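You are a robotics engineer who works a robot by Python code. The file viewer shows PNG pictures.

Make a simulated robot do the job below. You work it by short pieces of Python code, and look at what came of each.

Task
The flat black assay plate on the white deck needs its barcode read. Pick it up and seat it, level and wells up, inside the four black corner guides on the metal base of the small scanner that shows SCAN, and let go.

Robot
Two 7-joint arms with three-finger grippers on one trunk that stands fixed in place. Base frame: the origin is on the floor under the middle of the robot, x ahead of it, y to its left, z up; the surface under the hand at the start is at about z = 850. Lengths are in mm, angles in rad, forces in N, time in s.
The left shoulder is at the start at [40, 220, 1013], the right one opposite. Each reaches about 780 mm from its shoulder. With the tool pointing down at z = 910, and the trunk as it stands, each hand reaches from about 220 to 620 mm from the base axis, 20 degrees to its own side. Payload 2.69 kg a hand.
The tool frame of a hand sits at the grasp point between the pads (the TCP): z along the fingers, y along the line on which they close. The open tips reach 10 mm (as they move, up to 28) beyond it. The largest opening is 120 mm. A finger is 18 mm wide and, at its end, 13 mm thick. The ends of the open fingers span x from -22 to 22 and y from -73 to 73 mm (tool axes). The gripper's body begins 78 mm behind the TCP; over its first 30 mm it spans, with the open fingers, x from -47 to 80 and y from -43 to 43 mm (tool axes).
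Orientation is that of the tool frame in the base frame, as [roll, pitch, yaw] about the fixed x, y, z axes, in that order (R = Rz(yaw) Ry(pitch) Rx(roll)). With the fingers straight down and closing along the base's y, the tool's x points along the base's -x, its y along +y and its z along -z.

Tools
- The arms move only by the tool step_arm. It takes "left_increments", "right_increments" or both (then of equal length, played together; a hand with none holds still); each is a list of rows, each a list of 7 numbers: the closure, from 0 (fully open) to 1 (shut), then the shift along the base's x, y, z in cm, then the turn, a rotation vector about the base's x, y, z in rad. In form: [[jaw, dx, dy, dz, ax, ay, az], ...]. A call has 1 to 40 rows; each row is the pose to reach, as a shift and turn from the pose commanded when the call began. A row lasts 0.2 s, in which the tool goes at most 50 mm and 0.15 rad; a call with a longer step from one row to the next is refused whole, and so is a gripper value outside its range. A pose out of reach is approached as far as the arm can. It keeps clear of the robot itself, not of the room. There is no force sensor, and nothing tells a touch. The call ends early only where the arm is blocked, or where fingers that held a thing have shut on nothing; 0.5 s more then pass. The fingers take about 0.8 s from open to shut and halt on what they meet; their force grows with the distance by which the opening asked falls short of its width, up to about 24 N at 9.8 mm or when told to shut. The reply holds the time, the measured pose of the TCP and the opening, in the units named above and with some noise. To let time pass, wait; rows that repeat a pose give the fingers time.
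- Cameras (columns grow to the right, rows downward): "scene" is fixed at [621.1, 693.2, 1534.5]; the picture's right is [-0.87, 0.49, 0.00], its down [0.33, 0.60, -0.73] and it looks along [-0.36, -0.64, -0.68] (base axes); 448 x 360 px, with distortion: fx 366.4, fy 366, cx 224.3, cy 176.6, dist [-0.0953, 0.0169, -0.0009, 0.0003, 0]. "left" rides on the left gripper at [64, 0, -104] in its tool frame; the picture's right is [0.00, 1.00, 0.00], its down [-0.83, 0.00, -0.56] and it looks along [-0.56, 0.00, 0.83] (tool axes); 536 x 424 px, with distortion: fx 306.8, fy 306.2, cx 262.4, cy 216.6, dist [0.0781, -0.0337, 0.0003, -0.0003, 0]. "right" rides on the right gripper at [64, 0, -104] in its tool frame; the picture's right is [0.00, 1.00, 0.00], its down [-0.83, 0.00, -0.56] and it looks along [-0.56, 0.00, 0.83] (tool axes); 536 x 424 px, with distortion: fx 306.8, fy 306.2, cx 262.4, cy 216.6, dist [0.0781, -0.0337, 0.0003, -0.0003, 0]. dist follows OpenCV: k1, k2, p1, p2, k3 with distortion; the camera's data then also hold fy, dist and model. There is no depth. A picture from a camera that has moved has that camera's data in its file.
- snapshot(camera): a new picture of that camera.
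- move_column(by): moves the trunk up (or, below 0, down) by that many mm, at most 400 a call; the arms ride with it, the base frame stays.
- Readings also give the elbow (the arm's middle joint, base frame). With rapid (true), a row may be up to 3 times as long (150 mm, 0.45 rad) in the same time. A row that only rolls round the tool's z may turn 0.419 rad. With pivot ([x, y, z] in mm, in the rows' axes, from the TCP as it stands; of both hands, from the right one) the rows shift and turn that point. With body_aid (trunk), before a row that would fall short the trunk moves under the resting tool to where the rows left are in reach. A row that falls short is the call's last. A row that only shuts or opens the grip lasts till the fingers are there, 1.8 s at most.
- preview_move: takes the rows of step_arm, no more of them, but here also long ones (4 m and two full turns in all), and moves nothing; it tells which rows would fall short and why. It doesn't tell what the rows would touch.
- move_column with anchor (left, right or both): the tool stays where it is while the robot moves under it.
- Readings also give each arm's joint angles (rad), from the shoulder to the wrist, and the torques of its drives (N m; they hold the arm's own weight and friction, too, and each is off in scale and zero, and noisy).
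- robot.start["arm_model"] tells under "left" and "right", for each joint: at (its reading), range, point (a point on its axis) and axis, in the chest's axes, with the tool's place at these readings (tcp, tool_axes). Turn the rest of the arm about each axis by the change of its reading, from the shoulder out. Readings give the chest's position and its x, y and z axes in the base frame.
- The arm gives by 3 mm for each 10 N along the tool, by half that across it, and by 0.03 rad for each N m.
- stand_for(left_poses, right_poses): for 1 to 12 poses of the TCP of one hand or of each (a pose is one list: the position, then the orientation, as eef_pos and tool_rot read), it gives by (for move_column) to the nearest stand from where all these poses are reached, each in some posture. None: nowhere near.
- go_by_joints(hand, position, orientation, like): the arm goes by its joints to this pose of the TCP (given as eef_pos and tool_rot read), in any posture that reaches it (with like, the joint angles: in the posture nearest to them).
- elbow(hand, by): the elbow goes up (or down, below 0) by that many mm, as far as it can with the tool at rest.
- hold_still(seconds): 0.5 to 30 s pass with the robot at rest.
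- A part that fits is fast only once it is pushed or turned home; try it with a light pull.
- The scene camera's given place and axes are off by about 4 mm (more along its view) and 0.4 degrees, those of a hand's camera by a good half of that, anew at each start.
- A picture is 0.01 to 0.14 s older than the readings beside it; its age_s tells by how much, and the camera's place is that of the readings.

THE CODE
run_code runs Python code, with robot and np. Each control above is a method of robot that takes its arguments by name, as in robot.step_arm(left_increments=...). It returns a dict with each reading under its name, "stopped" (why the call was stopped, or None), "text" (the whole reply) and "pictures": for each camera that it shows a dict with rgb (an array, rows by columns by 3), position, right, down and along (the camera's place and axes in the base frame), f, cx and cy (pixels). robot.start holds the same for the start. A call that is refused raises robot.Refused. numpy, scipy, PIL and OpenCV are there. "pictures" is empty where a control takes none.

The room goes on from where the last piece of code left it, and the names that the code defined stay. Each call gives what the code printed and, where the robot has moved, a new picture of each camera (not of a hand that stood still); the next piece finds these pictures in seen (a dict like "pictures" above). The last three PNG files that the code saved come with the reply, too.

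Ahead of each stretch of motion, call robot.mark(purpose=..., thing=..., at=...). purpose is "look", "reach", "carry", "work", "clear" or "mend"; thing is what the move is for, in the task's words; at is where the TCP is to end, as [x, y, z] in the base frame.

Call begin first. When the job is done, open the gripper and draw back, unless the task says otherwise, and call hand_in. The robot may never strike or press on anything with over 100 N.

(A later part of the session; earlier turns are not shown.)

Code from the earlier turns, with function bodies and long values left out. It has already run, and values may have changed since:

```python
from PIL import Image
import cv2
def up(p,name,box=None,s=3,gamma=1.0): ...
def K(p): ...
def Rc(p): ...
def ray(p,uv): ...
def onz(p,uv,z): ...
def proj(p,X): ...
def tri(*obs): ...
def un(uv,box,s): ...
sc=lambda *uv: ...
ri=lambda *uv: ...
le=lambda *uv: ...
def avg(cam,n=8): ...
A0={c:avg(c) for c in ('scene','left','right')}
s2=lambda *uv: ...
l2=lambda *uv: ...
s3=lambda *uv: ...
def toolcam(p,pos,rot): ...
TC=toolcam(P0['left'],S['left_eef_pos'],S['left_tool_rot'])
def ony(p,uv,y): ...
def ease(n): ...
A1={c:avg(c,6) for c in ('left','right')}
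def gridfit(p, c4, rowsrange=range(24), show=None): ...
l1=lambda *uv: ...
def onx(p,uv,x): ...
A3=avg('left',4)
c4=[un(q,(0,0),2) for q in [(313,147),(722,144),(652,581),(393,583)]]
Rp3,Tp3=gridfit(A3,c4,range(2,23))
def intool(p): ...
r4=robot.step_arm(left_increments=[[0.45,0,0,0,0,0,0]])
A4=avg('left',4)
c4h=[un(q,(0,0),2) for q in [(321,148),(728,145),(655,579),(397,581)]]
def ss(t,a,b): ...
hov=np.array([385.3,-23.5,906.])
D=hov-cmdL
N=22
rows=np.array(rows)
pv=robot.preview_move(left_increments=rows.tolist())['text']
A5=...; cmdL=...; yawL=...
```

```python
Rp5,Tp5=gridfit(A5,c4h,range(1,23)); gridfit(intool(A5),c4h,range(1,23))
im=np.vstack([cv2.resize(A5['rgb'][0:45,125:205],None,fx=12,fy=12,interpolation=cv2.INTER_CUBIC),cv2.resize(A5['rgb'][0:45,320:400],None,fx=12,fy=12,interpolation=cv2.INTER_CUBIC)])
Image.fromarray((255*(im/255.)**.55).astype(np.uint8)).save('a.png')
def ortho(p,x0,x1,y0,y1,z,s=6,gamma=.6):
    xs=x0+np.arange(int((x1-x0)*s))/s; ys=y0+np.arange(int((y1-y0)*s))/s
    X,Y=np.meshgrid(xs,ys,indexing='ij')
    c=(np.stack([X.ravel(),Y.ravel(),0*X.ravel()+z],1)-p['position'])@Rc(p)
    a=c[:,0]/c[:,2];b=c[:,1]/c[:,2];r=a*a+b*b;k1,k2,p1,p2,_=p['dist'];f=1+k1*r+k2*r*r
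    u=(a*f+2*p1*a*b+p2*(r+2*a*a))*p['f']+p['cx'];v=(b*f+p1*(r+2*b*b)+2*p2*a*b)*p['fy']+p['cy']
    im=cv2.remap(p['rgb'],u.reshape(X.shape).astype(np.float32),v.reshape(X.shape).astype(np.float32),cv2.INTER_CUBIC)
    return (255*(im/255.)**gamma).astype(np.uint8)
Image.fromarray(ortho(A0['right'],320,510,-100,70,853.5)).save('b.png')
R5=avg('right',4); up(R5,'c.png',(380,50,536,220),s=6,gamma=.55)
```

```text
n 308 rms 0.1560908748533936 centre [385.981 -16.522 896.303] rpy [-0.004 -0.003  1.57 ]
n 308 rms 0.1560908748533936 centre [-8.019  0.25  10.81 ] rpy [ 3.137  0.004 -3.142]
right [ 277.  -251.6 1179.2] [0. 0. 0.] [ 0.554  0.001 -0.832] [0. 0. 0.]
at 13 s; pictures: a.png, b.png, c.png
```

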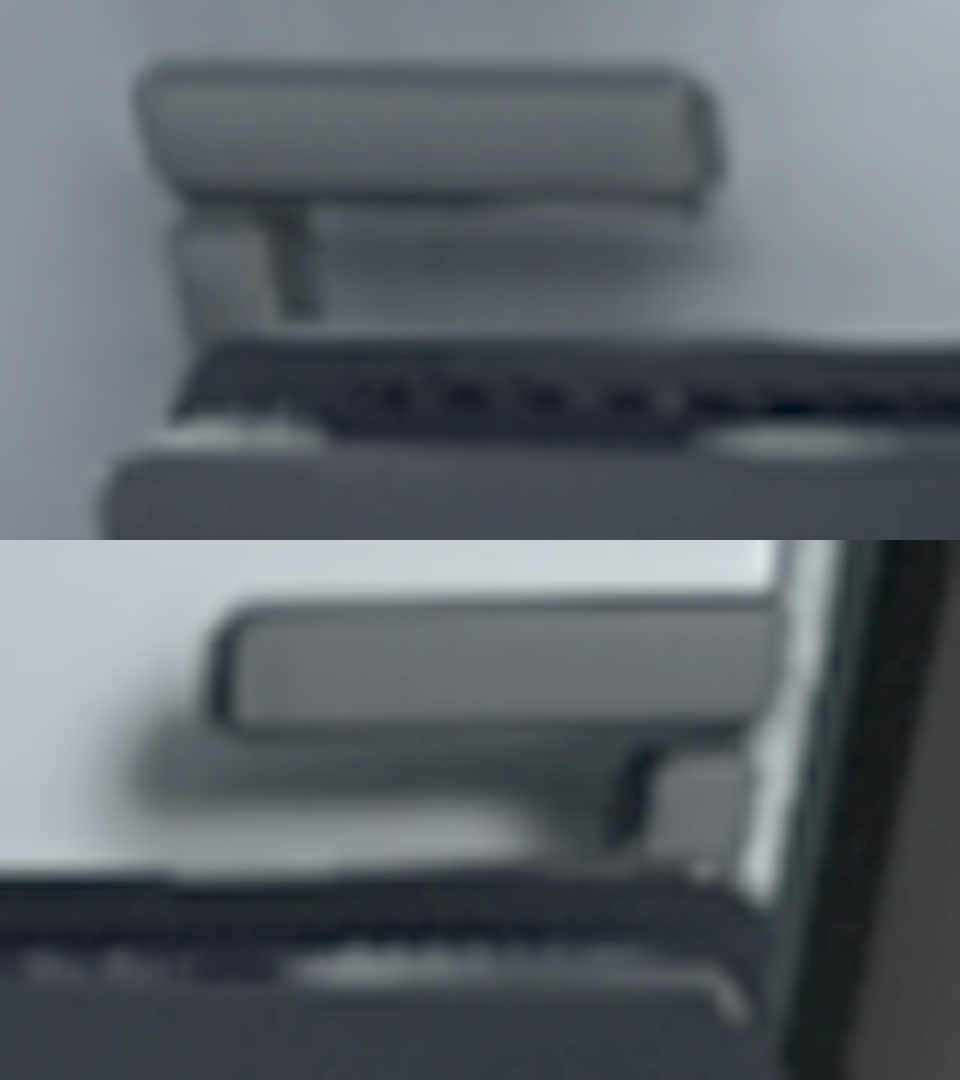

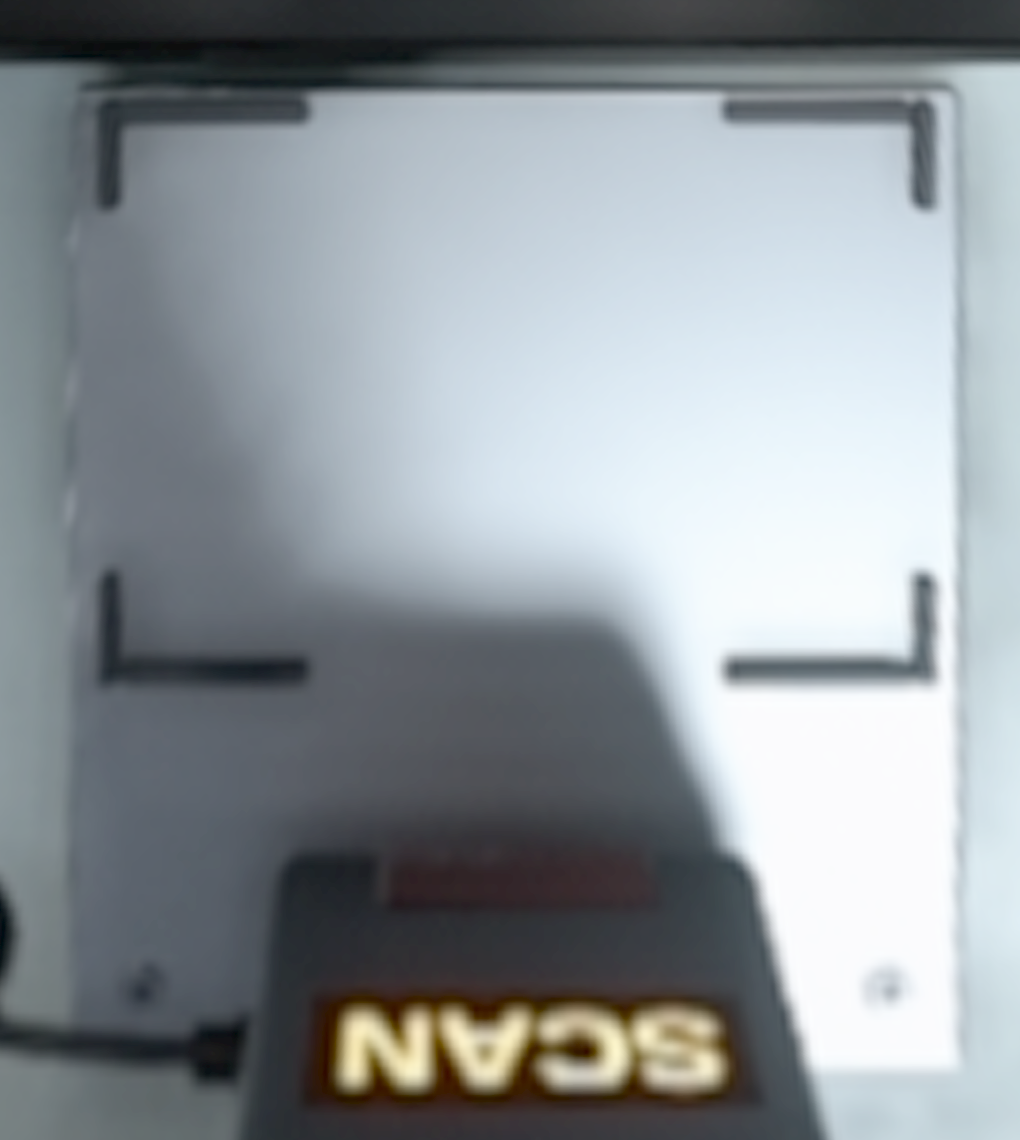

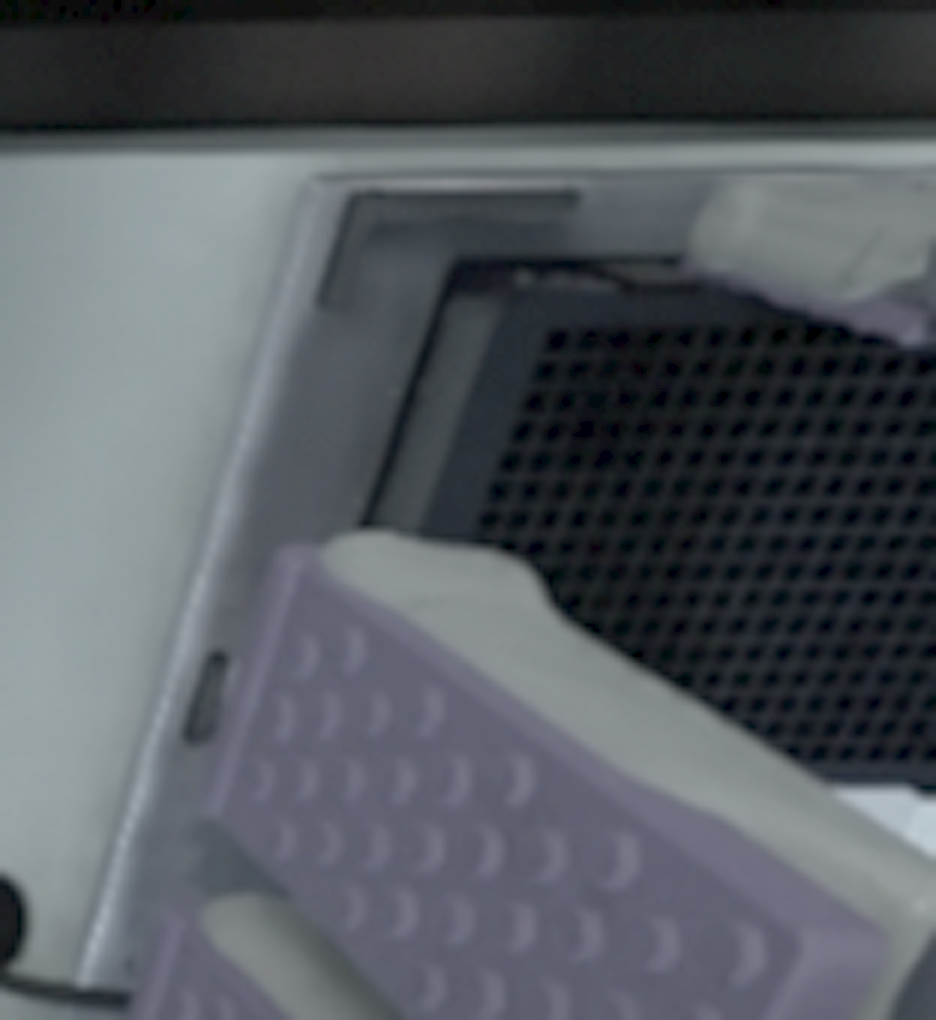

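```python
a=lambda *uv:(A5,un(uv,(125,0),12)); b=lambda u,v:(A5,un((u,v-540),(320,0),12))
for z in (856,858,860):
    print(z)
    print(' outer ends',onz(*a(143,130),z),onz(*b(778,665),z))
    print(' inner ends top',onz(*a(695,135),z),onz(*b(232,670),z))
    print(' inner ends foot',onz(*a(722,135),z),onz(*b(208,670),z))
    print(' long leg inner top',onz(*a(272,270),z),onz(*b(645,805),z))
    print(' long leg inner foot',onz(*a(318,270),z),onz(*b(610,805),z))
    print(' short leg inner',onz(*a(500,203),z),onz(*b(450,732),z),'outer',onz(*a(500,64),z),onz(*b(450,598),z))
print('plate end',onz(*a(500,341),Tp5[2]-14),onz(*b(400,868),Tp5[2]-14),Tp5-63.9*Rp5[:,0]-14.4*Rp5[:,2],'bottom centre',Tp5-14.4*Rp5[:,2])
g=A5['rgbf'].mean(2)
def edge_u(g,v,u0,u1):
    d=np.abs(np.diff(g[v,u0:u1])); k=d.argmax(); s=slice(max(k-2,0),k+3); return u0+.5+(d[s]*np.arange(len(d))[s]).sum()/d[s].sum()
print('rail',[onz(A5,(edge_u(g,v,310,345),v),854).round(1) for v in (310,330,350,372)],[onz(A5,(edge_u(g,v,387,395),v),854).round(1) for v in (2,6,10)])
print('base far edge',[onz(A5,(u,edge_u(g.T,u,262,278)),856).round(1) for u in (125,140,155,170)])
print('screw',onz(A5,(11,24.5),857),onz(A0['right'],un((314,796),(160,50),5),852))
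print('tri',tri(a(200,130),ri(272,607)),tri(b(720,665),ri(233,170)))
```

```text
856
 outer ends [436.642 -84.725 856.   ] [336.06  -84.486 856.   ]
 inner ends top [418.103 -84.769 856.   ] [354.439 -84.669 856.   ]
 inner ends foot [417.191 -84.776 856.   ] [355.251 -84.682 856.   ]
 long leg inner top [433.213 -80.857 856.   ] [339.702 -80.65  856.   ]
 long leg inner foot [431.64  -80.874 856.   ] [340.901 -80.672 856.   ]
 short leg inner [425.044 -82.829 856.   ] [346.763 -82.832 856.   ] outer [424.307 -86.646 856.   ] [347.429 -86.512 856.   ]
858
 outer ends [435.98  -84.745 858.   ] [336.707 -84.51  858.   ]
 inner ends top [417.682 -84.789 858.   ] [354.847 -84.691 858.   ]
 inner ends foot [416.782 -84.796 858.   ] [355.649 -84.703 858.   ]
 long leg inner top [432.595 -80.927 858.   ] [340.302 -80.723 858.   ]
 long leg inner foot [431.044 -80.945 858.   ] [341.486 -80.746 858.   ]
 short leg inner [424.533 -82.875 858.   ] [347.272 -82.877 858.   ] outer [423.805 -86.642 858.   ] [347.929 -86.509 858.   ]
860
 outer ends [435.318 -84.766 860.   ] [337.355 -84.534 860.   ]
 inner ends top [417.261 -84.809 860.   ] [355.256 -84.712 860.   ]
 inner ends foot [416.373 -84.816 860.   ] [356.046 -84.724 860.   ]
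 long leg inner top [431.978 -80.998 860.   ] [340.902 -80.797 860.   ]
 long leg inner foot [430.447 -81.016 860.   ] [342.07  -80.819 860.   ]
 short leg inner [424.022 -82.92  860.   ] [347.78  -82.922 860.   ] outer [423.304 -86.637 860.   ] [348.428 -86.506 860.   ]
plate end [418.954 -80.166 882.303] [354.303 -80.244 882.303] [385.973 -80.385 881.736] bottom centre [386.033 -16.485 881.903]
rail [array([334.8, 103.1, 854. ]), array([334.9, 126.9, 854. ]), array([334.8, 153.3, 854. ]), array([335. , 185.9, 854. ])] [array([334.2, -87.1, 854. ]), array([334.1, -85.7, 854. ]), array([334. , -84.4, 854. ])]
base far edge [array([476.5,  52.4, 856. ]), array([468.2,  58.5, 856. ]), array([458.2,  58. , 856. ]), array([448.3,  58.2, 856. ])]
screw [488.23  -79.419 857.   ] [484.894 -76.11  852.   ]
tri (array([440.9, -84.8, 835.5]), [np.float64(0.4), np.float64(0.4)]) (array([338.1, -82.8, 854.2]), [np.float64(1.8), np.float64(1.8)])
at 13 s; pictures: none, as the robot has not moved
```

```python
tgt=np.array([385.5,-23.8,880.9]); d=(tgt-cmdL)/10
robot.mark(purpose='carry',thing='flat black assay plate',at=tgt.tolist())
rows=[[0.45,*(d*a),0,0,0] for a in (0.12,0.38,0.64,0.82,0.94,1.0)]
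r6=robot.step_arm(left_increments=rows); cmdL=tgt.copy()
print(r6['text'])
A6=avg('left',6); up(A6,'a.png',s=2,gamma=.55)
Rp6,Tp6=gridfit(A6,c4h,range(1,23)); gridfit(intool(A6),c4h,range(1,23))
im=np.vstack([cv2.resize(A6['rgb'][0:45,105:185],None,fx=12,fy=12,interpolation=cv2.INTER_CUBIC),cv2.resize(A6['rgb'][0:45,340:420],None,fx=12,fy=12,interpolation=cv2.INTER_CUBIC)])
Image.fromarray((255*(im/255.)**.55).astype(np.uint8)).save('b.png')
```

```text
time: 14.0
left_eef_pos: [385.7, -23.8, 883.4]
left_tool_rot: [3.14, -0.002, -1.572]
left_grip_width: 81.2
left_joint angles: [2.531, 0.091, 1.166, 1.585, 2.183, 1.276, -0.293]
left_joint torques: [10.6, 2.8, 2.84, -2.6, -0.2, 0.2, -0.05]
left_elbow: [292.1, 222.0, 1162.3]
right_eef_pos: [341.6, -250.8, 1076.9]
right_tool_rot: [-3.141, 0.001, -3.141]
right_grip_width: 119.8
right_joint angles: [2.936, 0.85, 1.239, 1.684, -0.88, -1.93, 0.853]
right_joint torques: [8.75, -4.84, 5.3, -2.93, 0.04, 0.06, 0.03]
right_elbow: [163.8, -421.8, 1186.1]
left joints allow a turn about the tool's z of: [2.793, -3.665]
trunk travel left (down, up): [-380.0, 58.0]
chest position: [21.9, 0.2, 1020.3]
chest axes: [[0.932, 0.0, -0.3625], [0.0, 1.0, -0.0001], [0.3625, 0.0001, 0.932]]
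left [386.7 -86.6 987.1] [0. 0. 0.] [ 0.001  0.556 -0.831] [0. 0. 0.]
n 308 rms 0.15077250912775472 centre [386.9   -16.733 873.859] rpy [-0.004 -0.003  1.569]
n 308 rms 0.15077250912775472 centre [-8.02   0.256 10.808] rpy [ 3.137  0.004 -3.142]
at 14 s; pictures: scene, left, a.png, b.png
```

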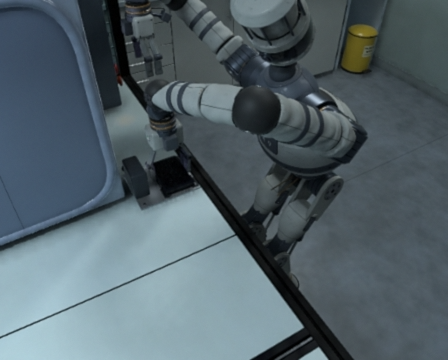

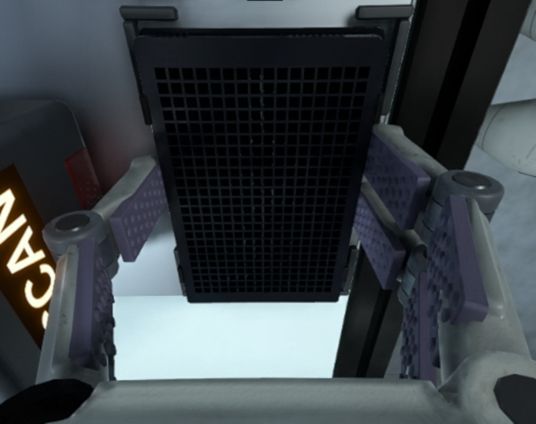

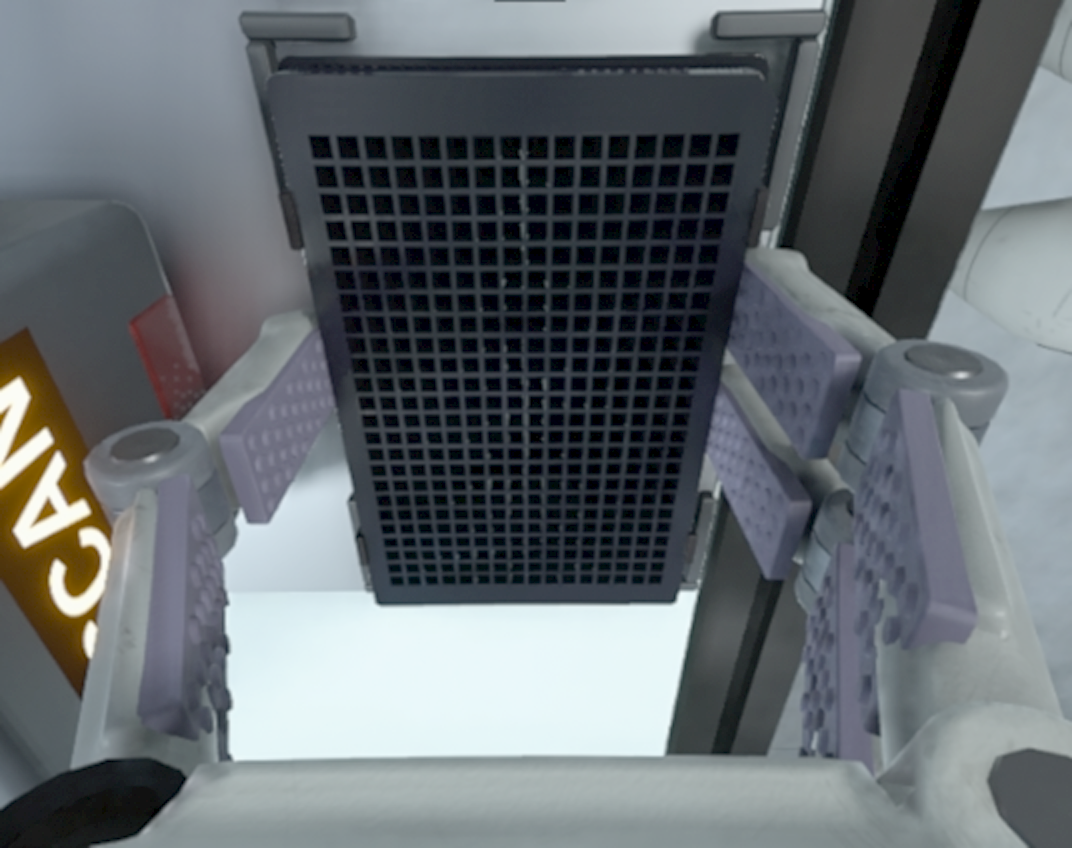

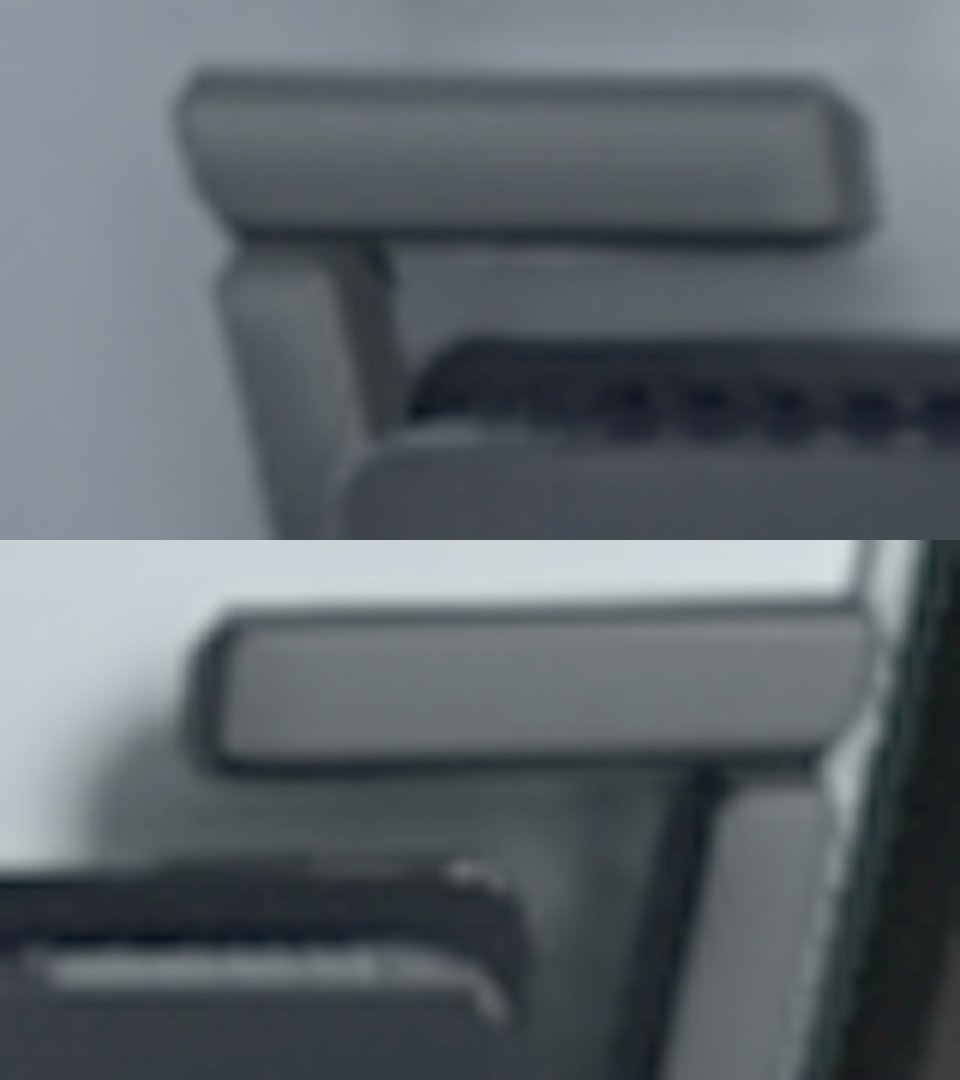

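```python
a6=lambda *uv:(A6,un(uv,(105,0),12)); b6=lambda u,v:(A6,un((u,v-540),(340,0),12))
for z in (856,858,860,862):
    print(z)
    print(' outer ends',onz(*a6(182,150),z),onz(*b6(878,675),z))
    print(' inner ends top',onz(*a6(838,165),z),onz(*b6(222,700),z))
    print(' inner ends foot',onz(*a6(873,165),z),onz(*b6(186,700),z))
    print(' long leg inner top',onz(*a6(342,330),z),onz(*b6(703,860),z))
    print(' long leg inner foot',onz(*a6(402,330),z),onz(*b6(660,860),z))
    print(' short leg inner',onz(*a6(600,243),z),onz(*b6(500,773),z))
print('bottom centre',Tp6-14.4*Rp6[:,2],'end',Tp6-63.9*Rp6[:,0]-14.4*Rp6[:,2])
print('flange',onz(*a6(408,410),Tp6[2]-12),onz(*b6(532,950),Tp6[2]-12))
g=A6['rgbf'].mean(2)
print('rail',[onz(A6,(edge_u(g,v,325,355),v),854).round(1) for v in (310,330,350,372)])
print('base far edge',[onz(A6,(u,edge_u(g.T,u,288,303)),856).round(1) for u in (125,140,155,170)])
up(A6,'a.png',(160,225,370,315),s=6,gamma=.55)
R6=avg('right',4); up(R6,'c.png',(400,60,536,200),s=7,gamma=.55)
```

```text
856
 outer ends [435.975 -84.626 856.   ] [334.459 -84.507 856.   ]
 inner ends top [417.199 -84.471 856.   ] [353.18  -84.284 856.   ]
 inner ends foot [416.187 -84.479 856.   ] [354.221 -84.302 856.   ]
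 long leg inner top [432.505 -80.332 856.   ] [338.32  -80.137 856.   ]
 long leg inner foot [430.746 -80.353 856.   ] [339.581 -80.164 856.   ]
 short leg inner [424.469 -82.544 856.   ] [344.762 -82.388 856.   ]
858
 outer ends [435.223 -84.656 858.   ] [335.256 -84.539 858.   ]
 inner ends top [416.734 -84.504 858.   ] [353.692 -84.319 858.   ]
 inner ends foot [415.738 -84.512 858.   ] [354.717 -84.337 858.   ]
 long leg inner top [431.806 -80.427 858.   ] [339.058 -80.236 858.   ]
 long leg inner foot [430.074 -80.448 858.   ] [340.3   -80.262 858.   ]
 short leg inner [423.892 -82.606 858.   ] [345.402 -82.452 858.   ]
860
 outer ends [434.471 -84.686 860.   ] [336.053 -84.571 860.   ]
 inner ends top [416.269 -84.536 860.   ] [354.203 -84.355 860.   ]
 inner ends foot [415.288 -84.544 860.   ] [355.212 -84.372 860.   ]
 long leg inner top [431.108 -80.523 860.   ] [339.796 -80.334 860.   ]
 long leg inner foot [429.402 -80.544 860.   ] [341.019 -80.36  860.   ]
 short leg inner [423.316 -82.668 860.   ] [346.042 -82.516 860.   ]
862
 outer ends [433.72  -84.716 862.   ] [336.85  -84.603 862.   ]
 inner ends top [415.803 -84.569 862.   ] [354.715 -84.39  862.   ]
 inner ends foot [414.838 -84.577 862.   ] [355.708 -84.407 862.   ]
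 long leg inner top [430.409 -80.619 862.   ] [340.534 -80.433 862.   ]
 long leg inner foot [428.73  -80.639 862.   ] [341.738 -80.458 862.   ]
 short leg inner [422.74 -82.73 862.  ] [346.682 -82.58  862.   ]
bottom centre [386.953 -16.686 859.46 ] end [386.872 -80.585 859.248]
flange [429.078 -78.724 861.859] [344.781 -78.373 861.859]
rail [array([333.6,  75.6, 854. ]), array([333.7,  96. , 854. ]), array([333.7, 118.6, 854. ]), array([333.7, 146.6, 854. ])]
base far edge [array([470.7,  58.8, 856. ]), array([461.8,  58.8, 856. ]), array([452.8,  58.8, 856. ]), array([443.7,  58.9, 856. ])]
right [ 276.5 -251.5 1179.3] [0. 0. 0.] [ 0.555  0.001 -0.832] [0. 0. 0.]
at 14 s; pictures: a.png, c.png
```

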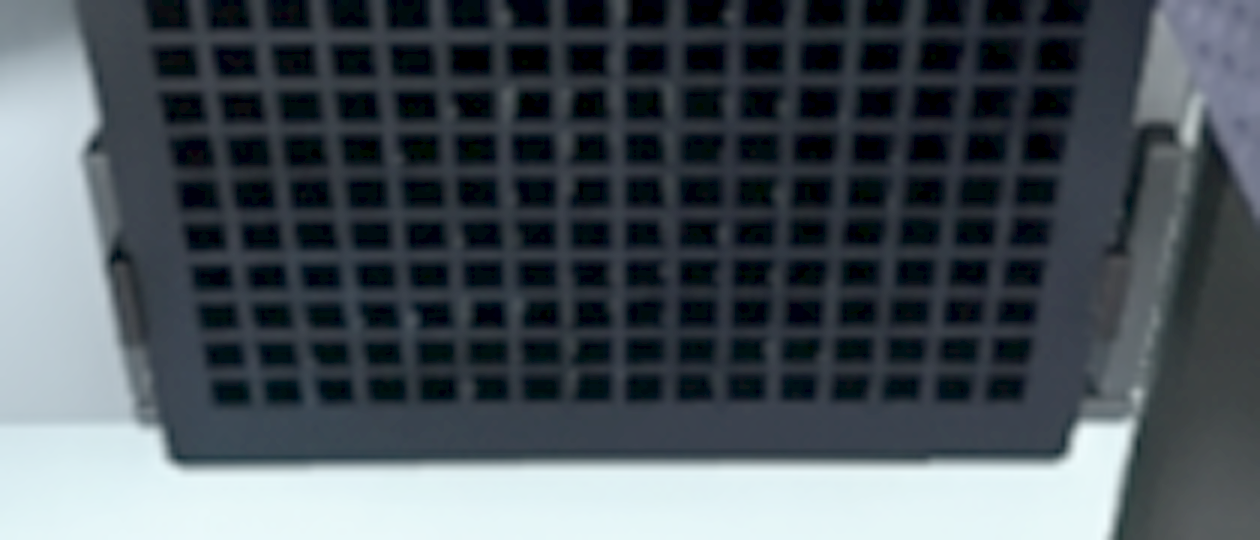

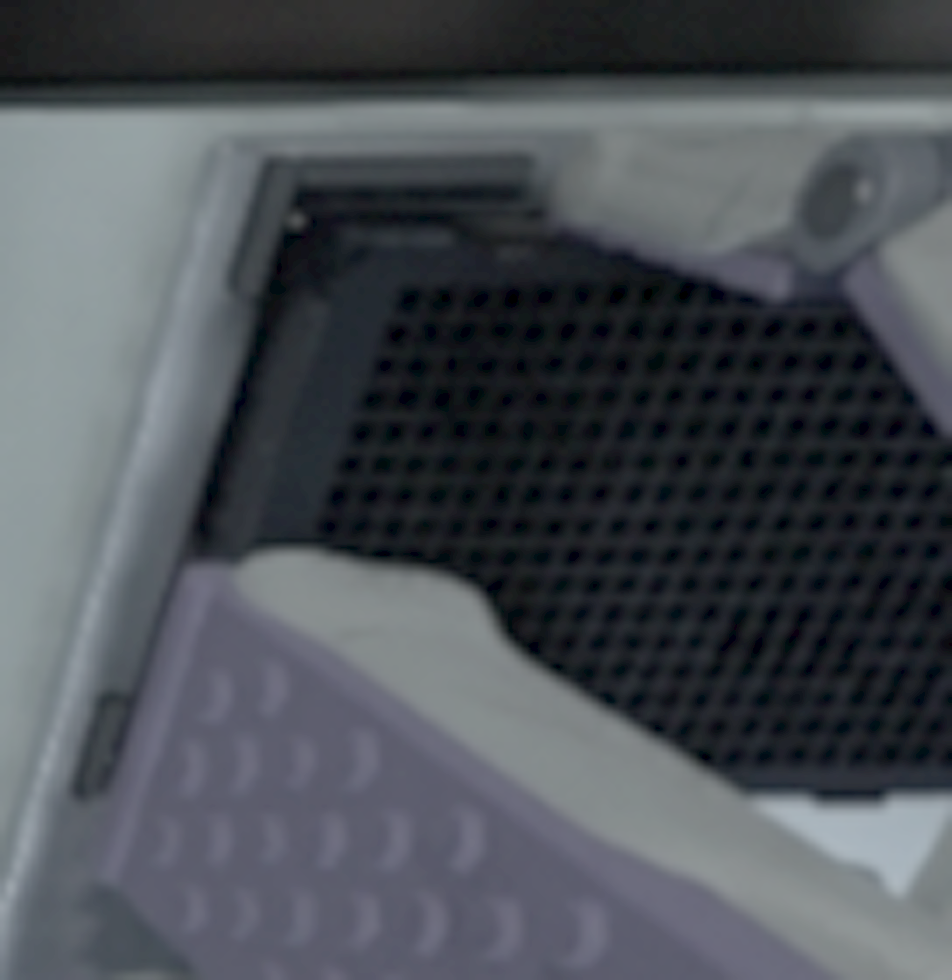

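```python
tgt=cmdL+np.array([-1.3,0.2,-2.6]); d=(tgt-cmdL)/10
robot.mark(purpose='carry',thing='flat black assay plate',at=tgt.tolist())
rows=[[0.45,d[0]*.8,d[1],d[2]*.4,0,0,0],[0.45,*d,0,0,0]]
r7=robot.step_arm(left_increments=rows); cmdL=tgt.copy()
print(r7['text'][:330])
A7=avg('left',6); up(A7,'a.png',s=2,gamma=.55)
Rp7,Tp7=gridfit(A7,c4h,range(1,23)); gridfit(intool(A7),c4h,range(1,23))
```

```text
time: 14.7
left_eef_pos: [385.3, -23.7, 883.3]
left_tool_rot: [-3.141, -0.002, -1.572]
left_grip_width: 81.2
left_joint angles: [2.532, 0.093, 1.166, 1.59, 2.182, 1.276, -0.29]
left_joint torques: [7.94, 1.02, 2.21, -0.6, 0.83, 0.55, -0.06]
left_elbow: [287.6, 224.5, 1168.2]
right_eef_pos: [342.0, -251.0, 1076.5]
right_tool_rot:
left [386.3 -86.4 987.1] [0. 0. 0.] [ 0.002  0.556 -0.831] [0. 0. 0.]
n 308 rms 0.1555954468518285 centre [386.565 -16.538 873.874] rpy [-0.004 -0.003  1.57 ]
n 308 rms 0.1555954468518285 centre [-8.018  0.234 10.792] rpy [ 3.137  0.004 -3.141]
at 15 s; pictures: scene, a.png
```

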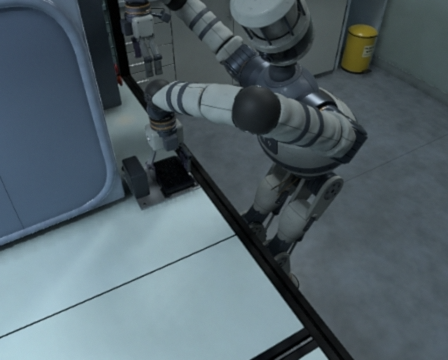

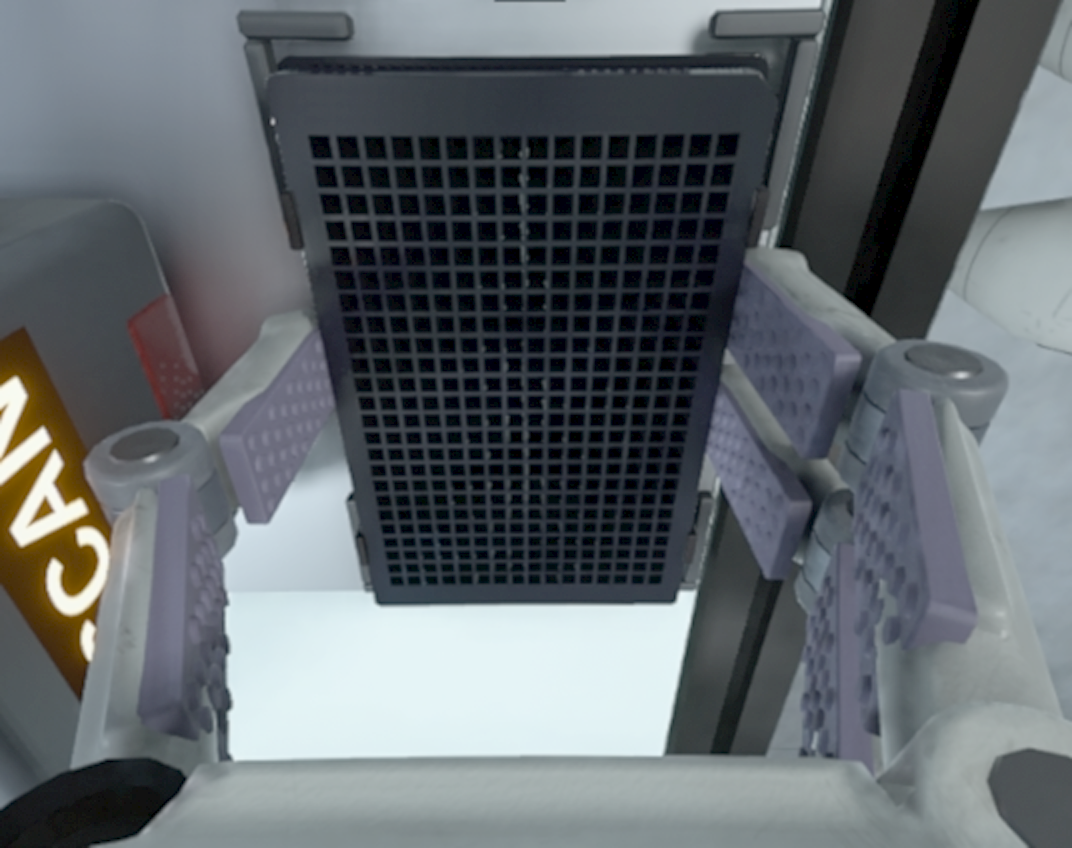

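```python
R7=avg('right',8)
# side view: overlay plate wells and guides (left-camera frame), shifted so that the guide matches
def draw(p,pts,box,s,name,gamma=.55):
    im=cv2.resize(p['rgb'][box[1]:box[3],box[0]:box[2]],None,fx=s,fy=s,interpolation=cv2.INTER_CUBIC)
    im=(255*(im/255.)**gamma).astype(np.uint8).copy()
    for X,c in pts:
        for u,v in proj(p,X): cv2.circle(im,(int(round((u-box[0]+.5)*s-.5)),int(round((v-box[1]+.5)*s-.5))),2,c,-1)
    Image.fromarray(im).save(name)
off=np.array([-0.8,2.2,-7.0])
W=np.array([Tp7+Rp7@[(i-11.5)*4.5,(j-7.5)*4.5,0] for i in range(0,14) for j in range(8,16)])+off
Fl=np.array([Tp7+Rp7@[-63.9,y,-14.4] for y in np.linspace(-10,42,14)])+off
Gd=np.array([[x,y,862.3] for x in np.linspace(337.5,355,6) for y in (-82.7,-86.4)])+off
draw(R7,[(W,(255,0,0)),(Fl,(0,255,0)),(Gd,(255,255,0))],(410,70,510,150),11,'a.png')
up(R7,'b.png',(410,70,510,150),s=11,gamma=.45)
up(A1['right'],'c.png',(410,70,510,150),s=11,gamma=.7)
print('knuckle',onx(TC,un((87,470),(0,0),2),10))
print('scanner foot',onz(*ri(560,720),852))
```

```text
right [ 277.  -251.8 1178.9] [0. 0. 0.] [ 0.554  0.001 -0.832] [0. 0. 0.]
knuckle [ 10.    -59.402 -33.535]
scanner foot [462.646 -14.501 852.   ]
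at 15 s; pictures: a.png, b.png, c.png
```

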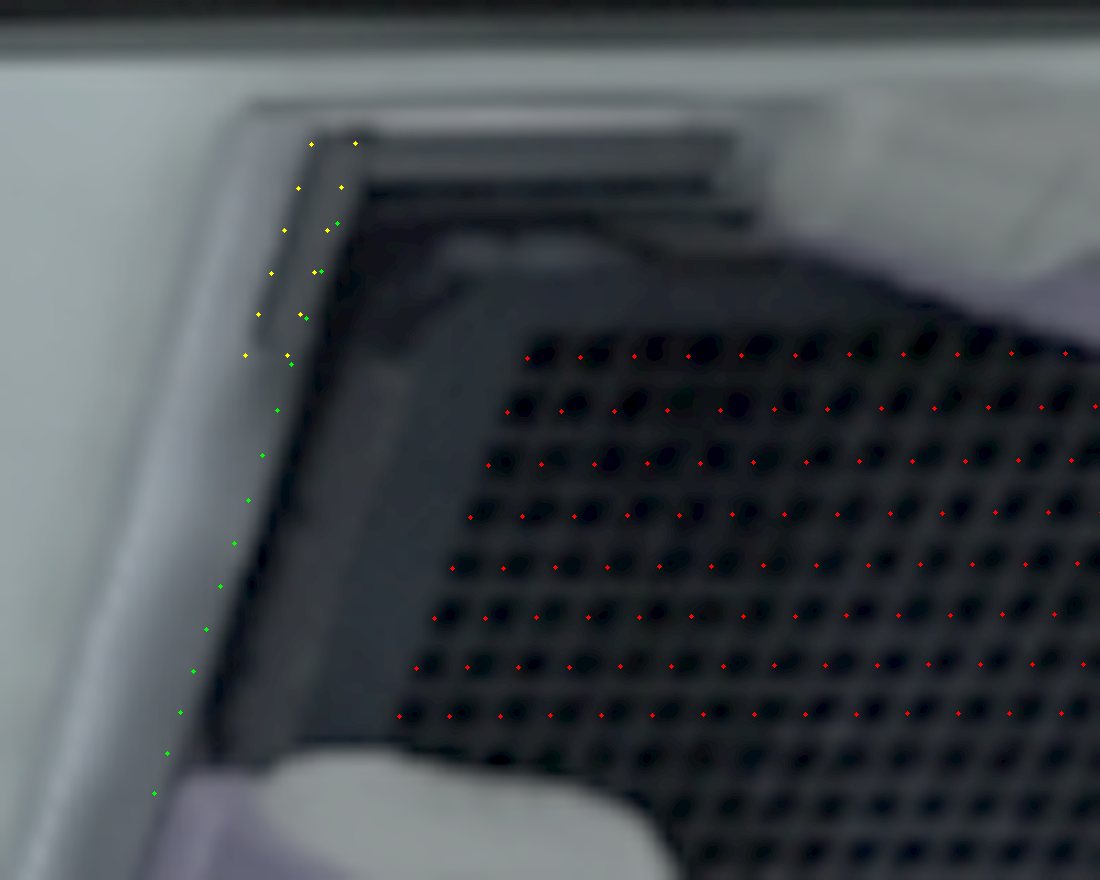

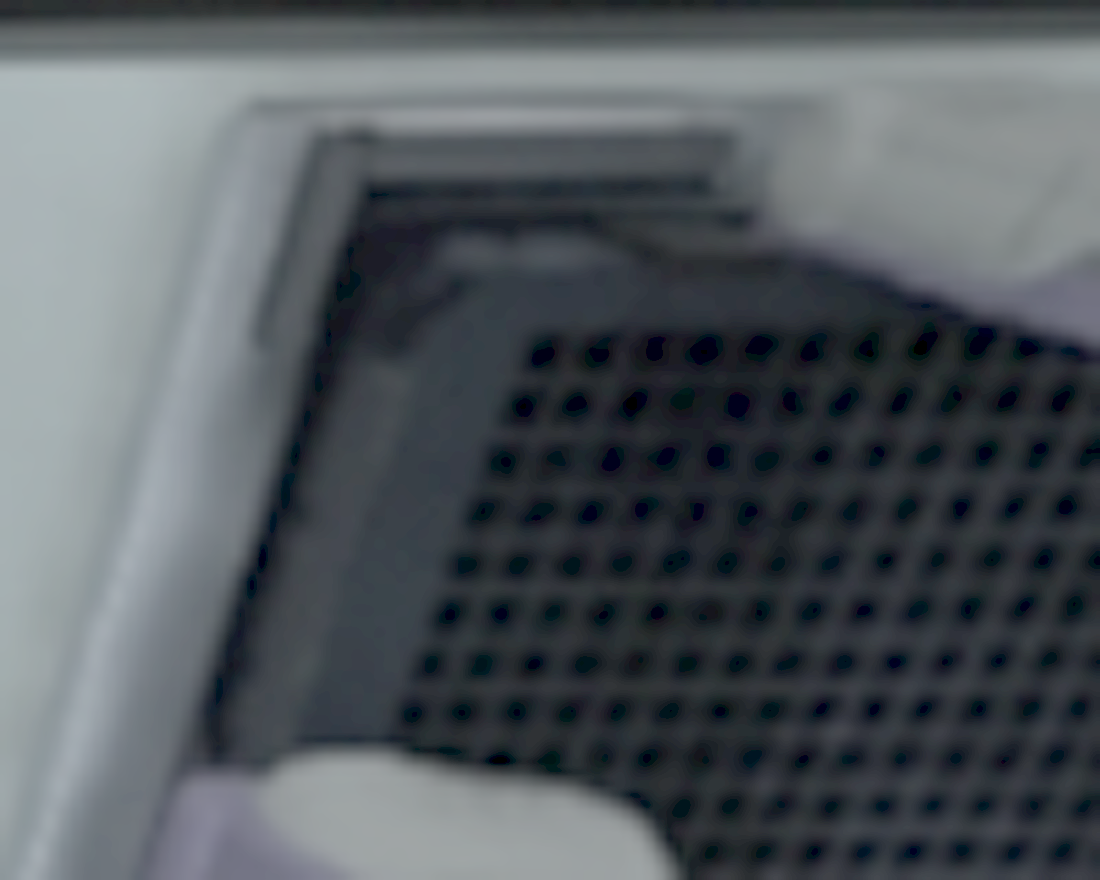

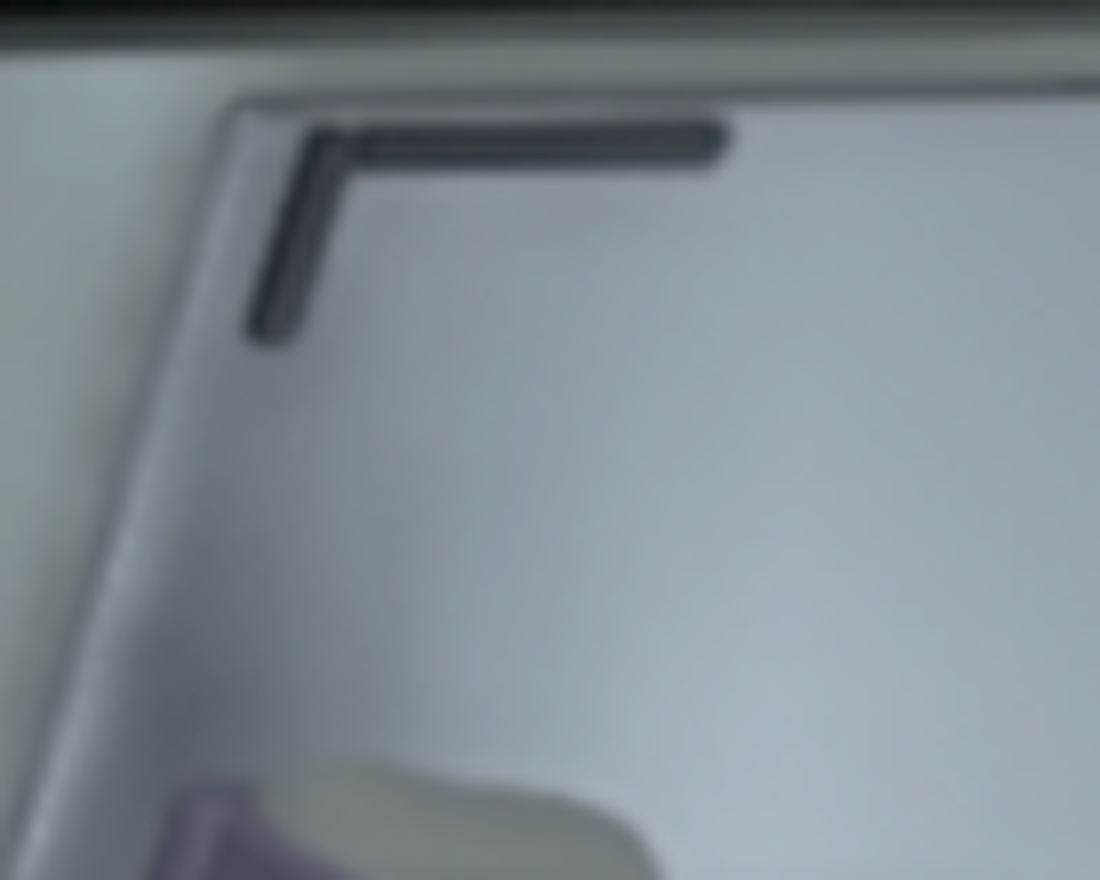

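```python
end=cmdL+np.array([0.5,0,140])
robot.mark(purpose='clear',thing='flat black assay plate',at=end.tolist())
rows=[[0.45,0.05,0,0.5,0,0,0],[0.2,0.05,0,0.5,0,0,0]]+[[0.2,0.05,0,0.5+13.5*a,0,0,0] for a in ease(8)]
pv=robot.preview_move(left_increments=rows)['text']; print(pv)
if 'every row is in reach' in pv:
    r8=robot.step_arm(left_increments=rows); cmdL=end.copy(); print(r8['text'][:330])
    A8=avg('left',6); up(A8,'a.png',(170,0,350,210),s=5,gamma=.55)
    B8=avg('scene',6); up(B8,'b.png',(110,130,220,220),s=10,gamma=.6)
```

```text
every row is in reach
time: 17.3
left_eef_pos: [386.3, -25.4, 1018.3]
left_tool_rot: [3.14, -0.002, -1.572]
left_grip_width: 95.8
left_joint angles: [2.69, 0.066, 1.321, 1.3, 2.335, 1.618, -0.415]
left_joint torques: [12.17, 3.21, 4.3, -4.72, 0.08, 0.04, -0.09]
left_elbow: [260.5, 212.3, 1204.8]
right_eef_pos: [342.0, -250.8, 1076.8]
right_tool_rot: 
left [ 385.3  -87.3 1121.5] [0. 0. 0.] [ 0.001  0.555 -0.832] [0. 0. 0.]
scene [ 621.1  693.2 1534.5] [0. 0. 0.] [-0.356 -0.639 -0.682] [0. 0. 0.]
at 17 s; pictures: scene, left, a.png, b.png
```

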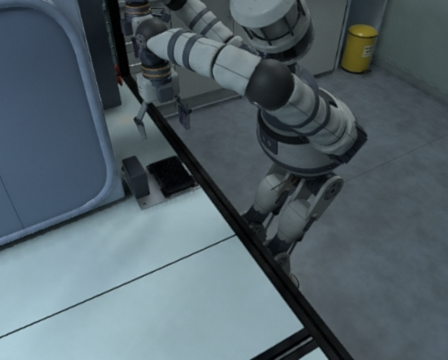

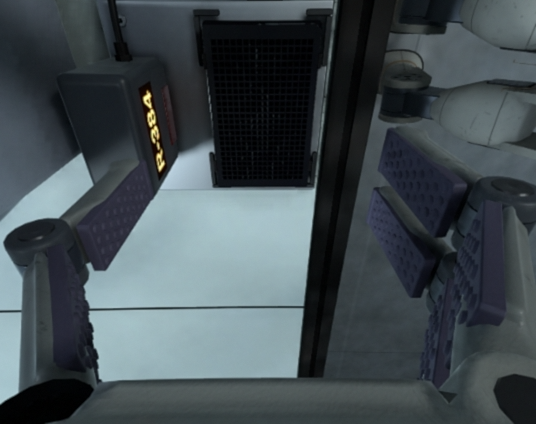

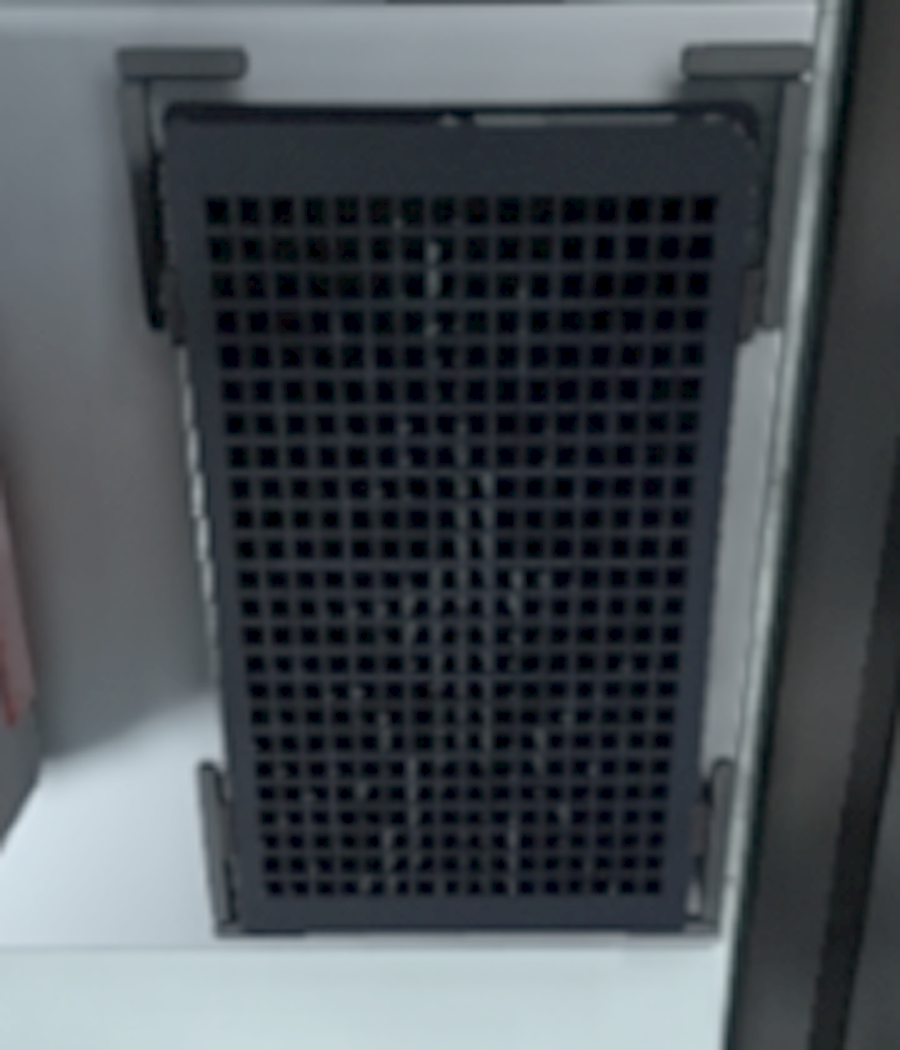

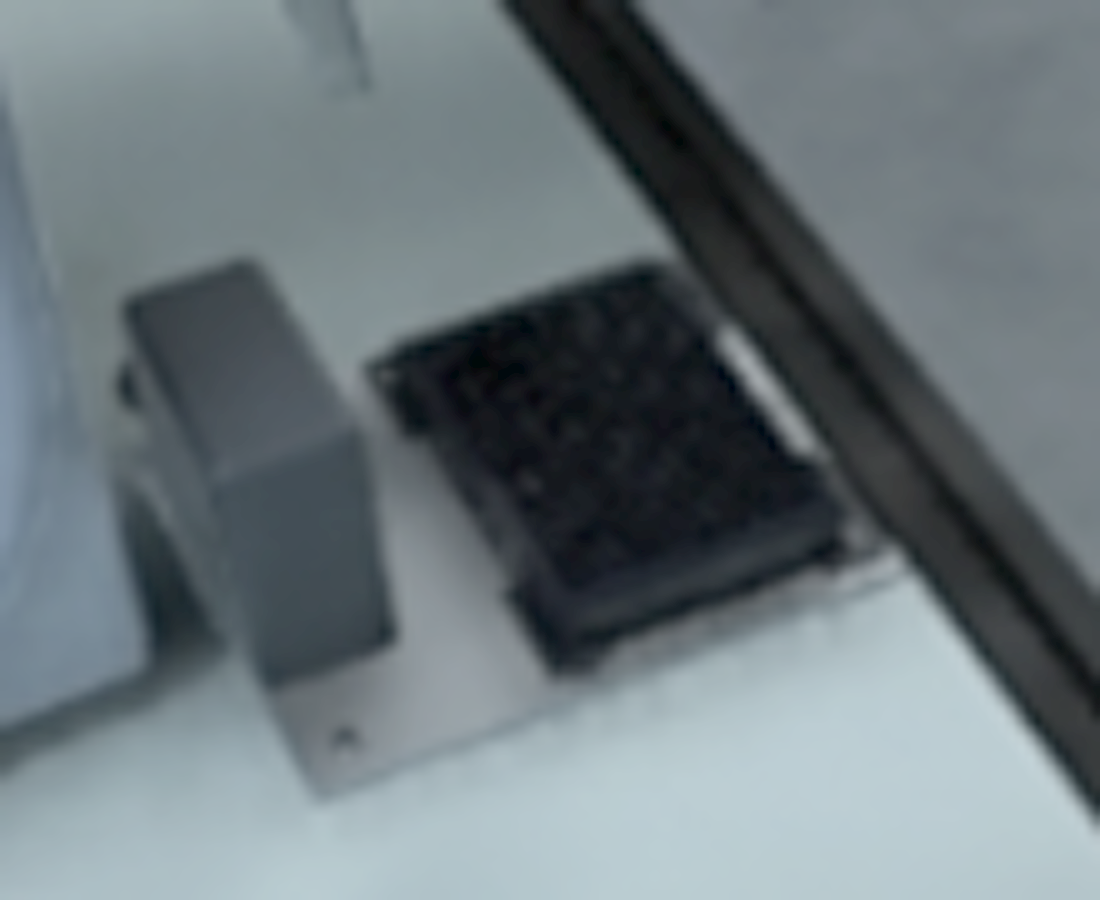

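```python
c4=[un(q,(170,0),5) for q in [(217,211),(705,209),(653,887),(274,888)]]
Rp8,Tp8=gridfit(A8,c4,range(1,23)); print('tilt deg',np.degrees(np.arccos(Rp8[2,2])))
print([onz(A8,un(q,(170,0),5),862).round(1) for q in [(132,63),(795,61),(710,933),(222,932)]])
```

```text
n 306 rms 0.2048992772630588 centre [385.361 -16.036 872.901] rpy [-0.002 -0.006  1.568]
tilt deg 0.3437733907395051
[array([430.3, -84.4, 862. ]), array([338.9, -84.1, 862. ]), array([338.6,  51.2, 862. ]), array([431.4,  50.3, 862. ])]
at 17 s; pictures: none, as the robot has not moved
```

Request:
hand_in()

```text
Handed in.
```

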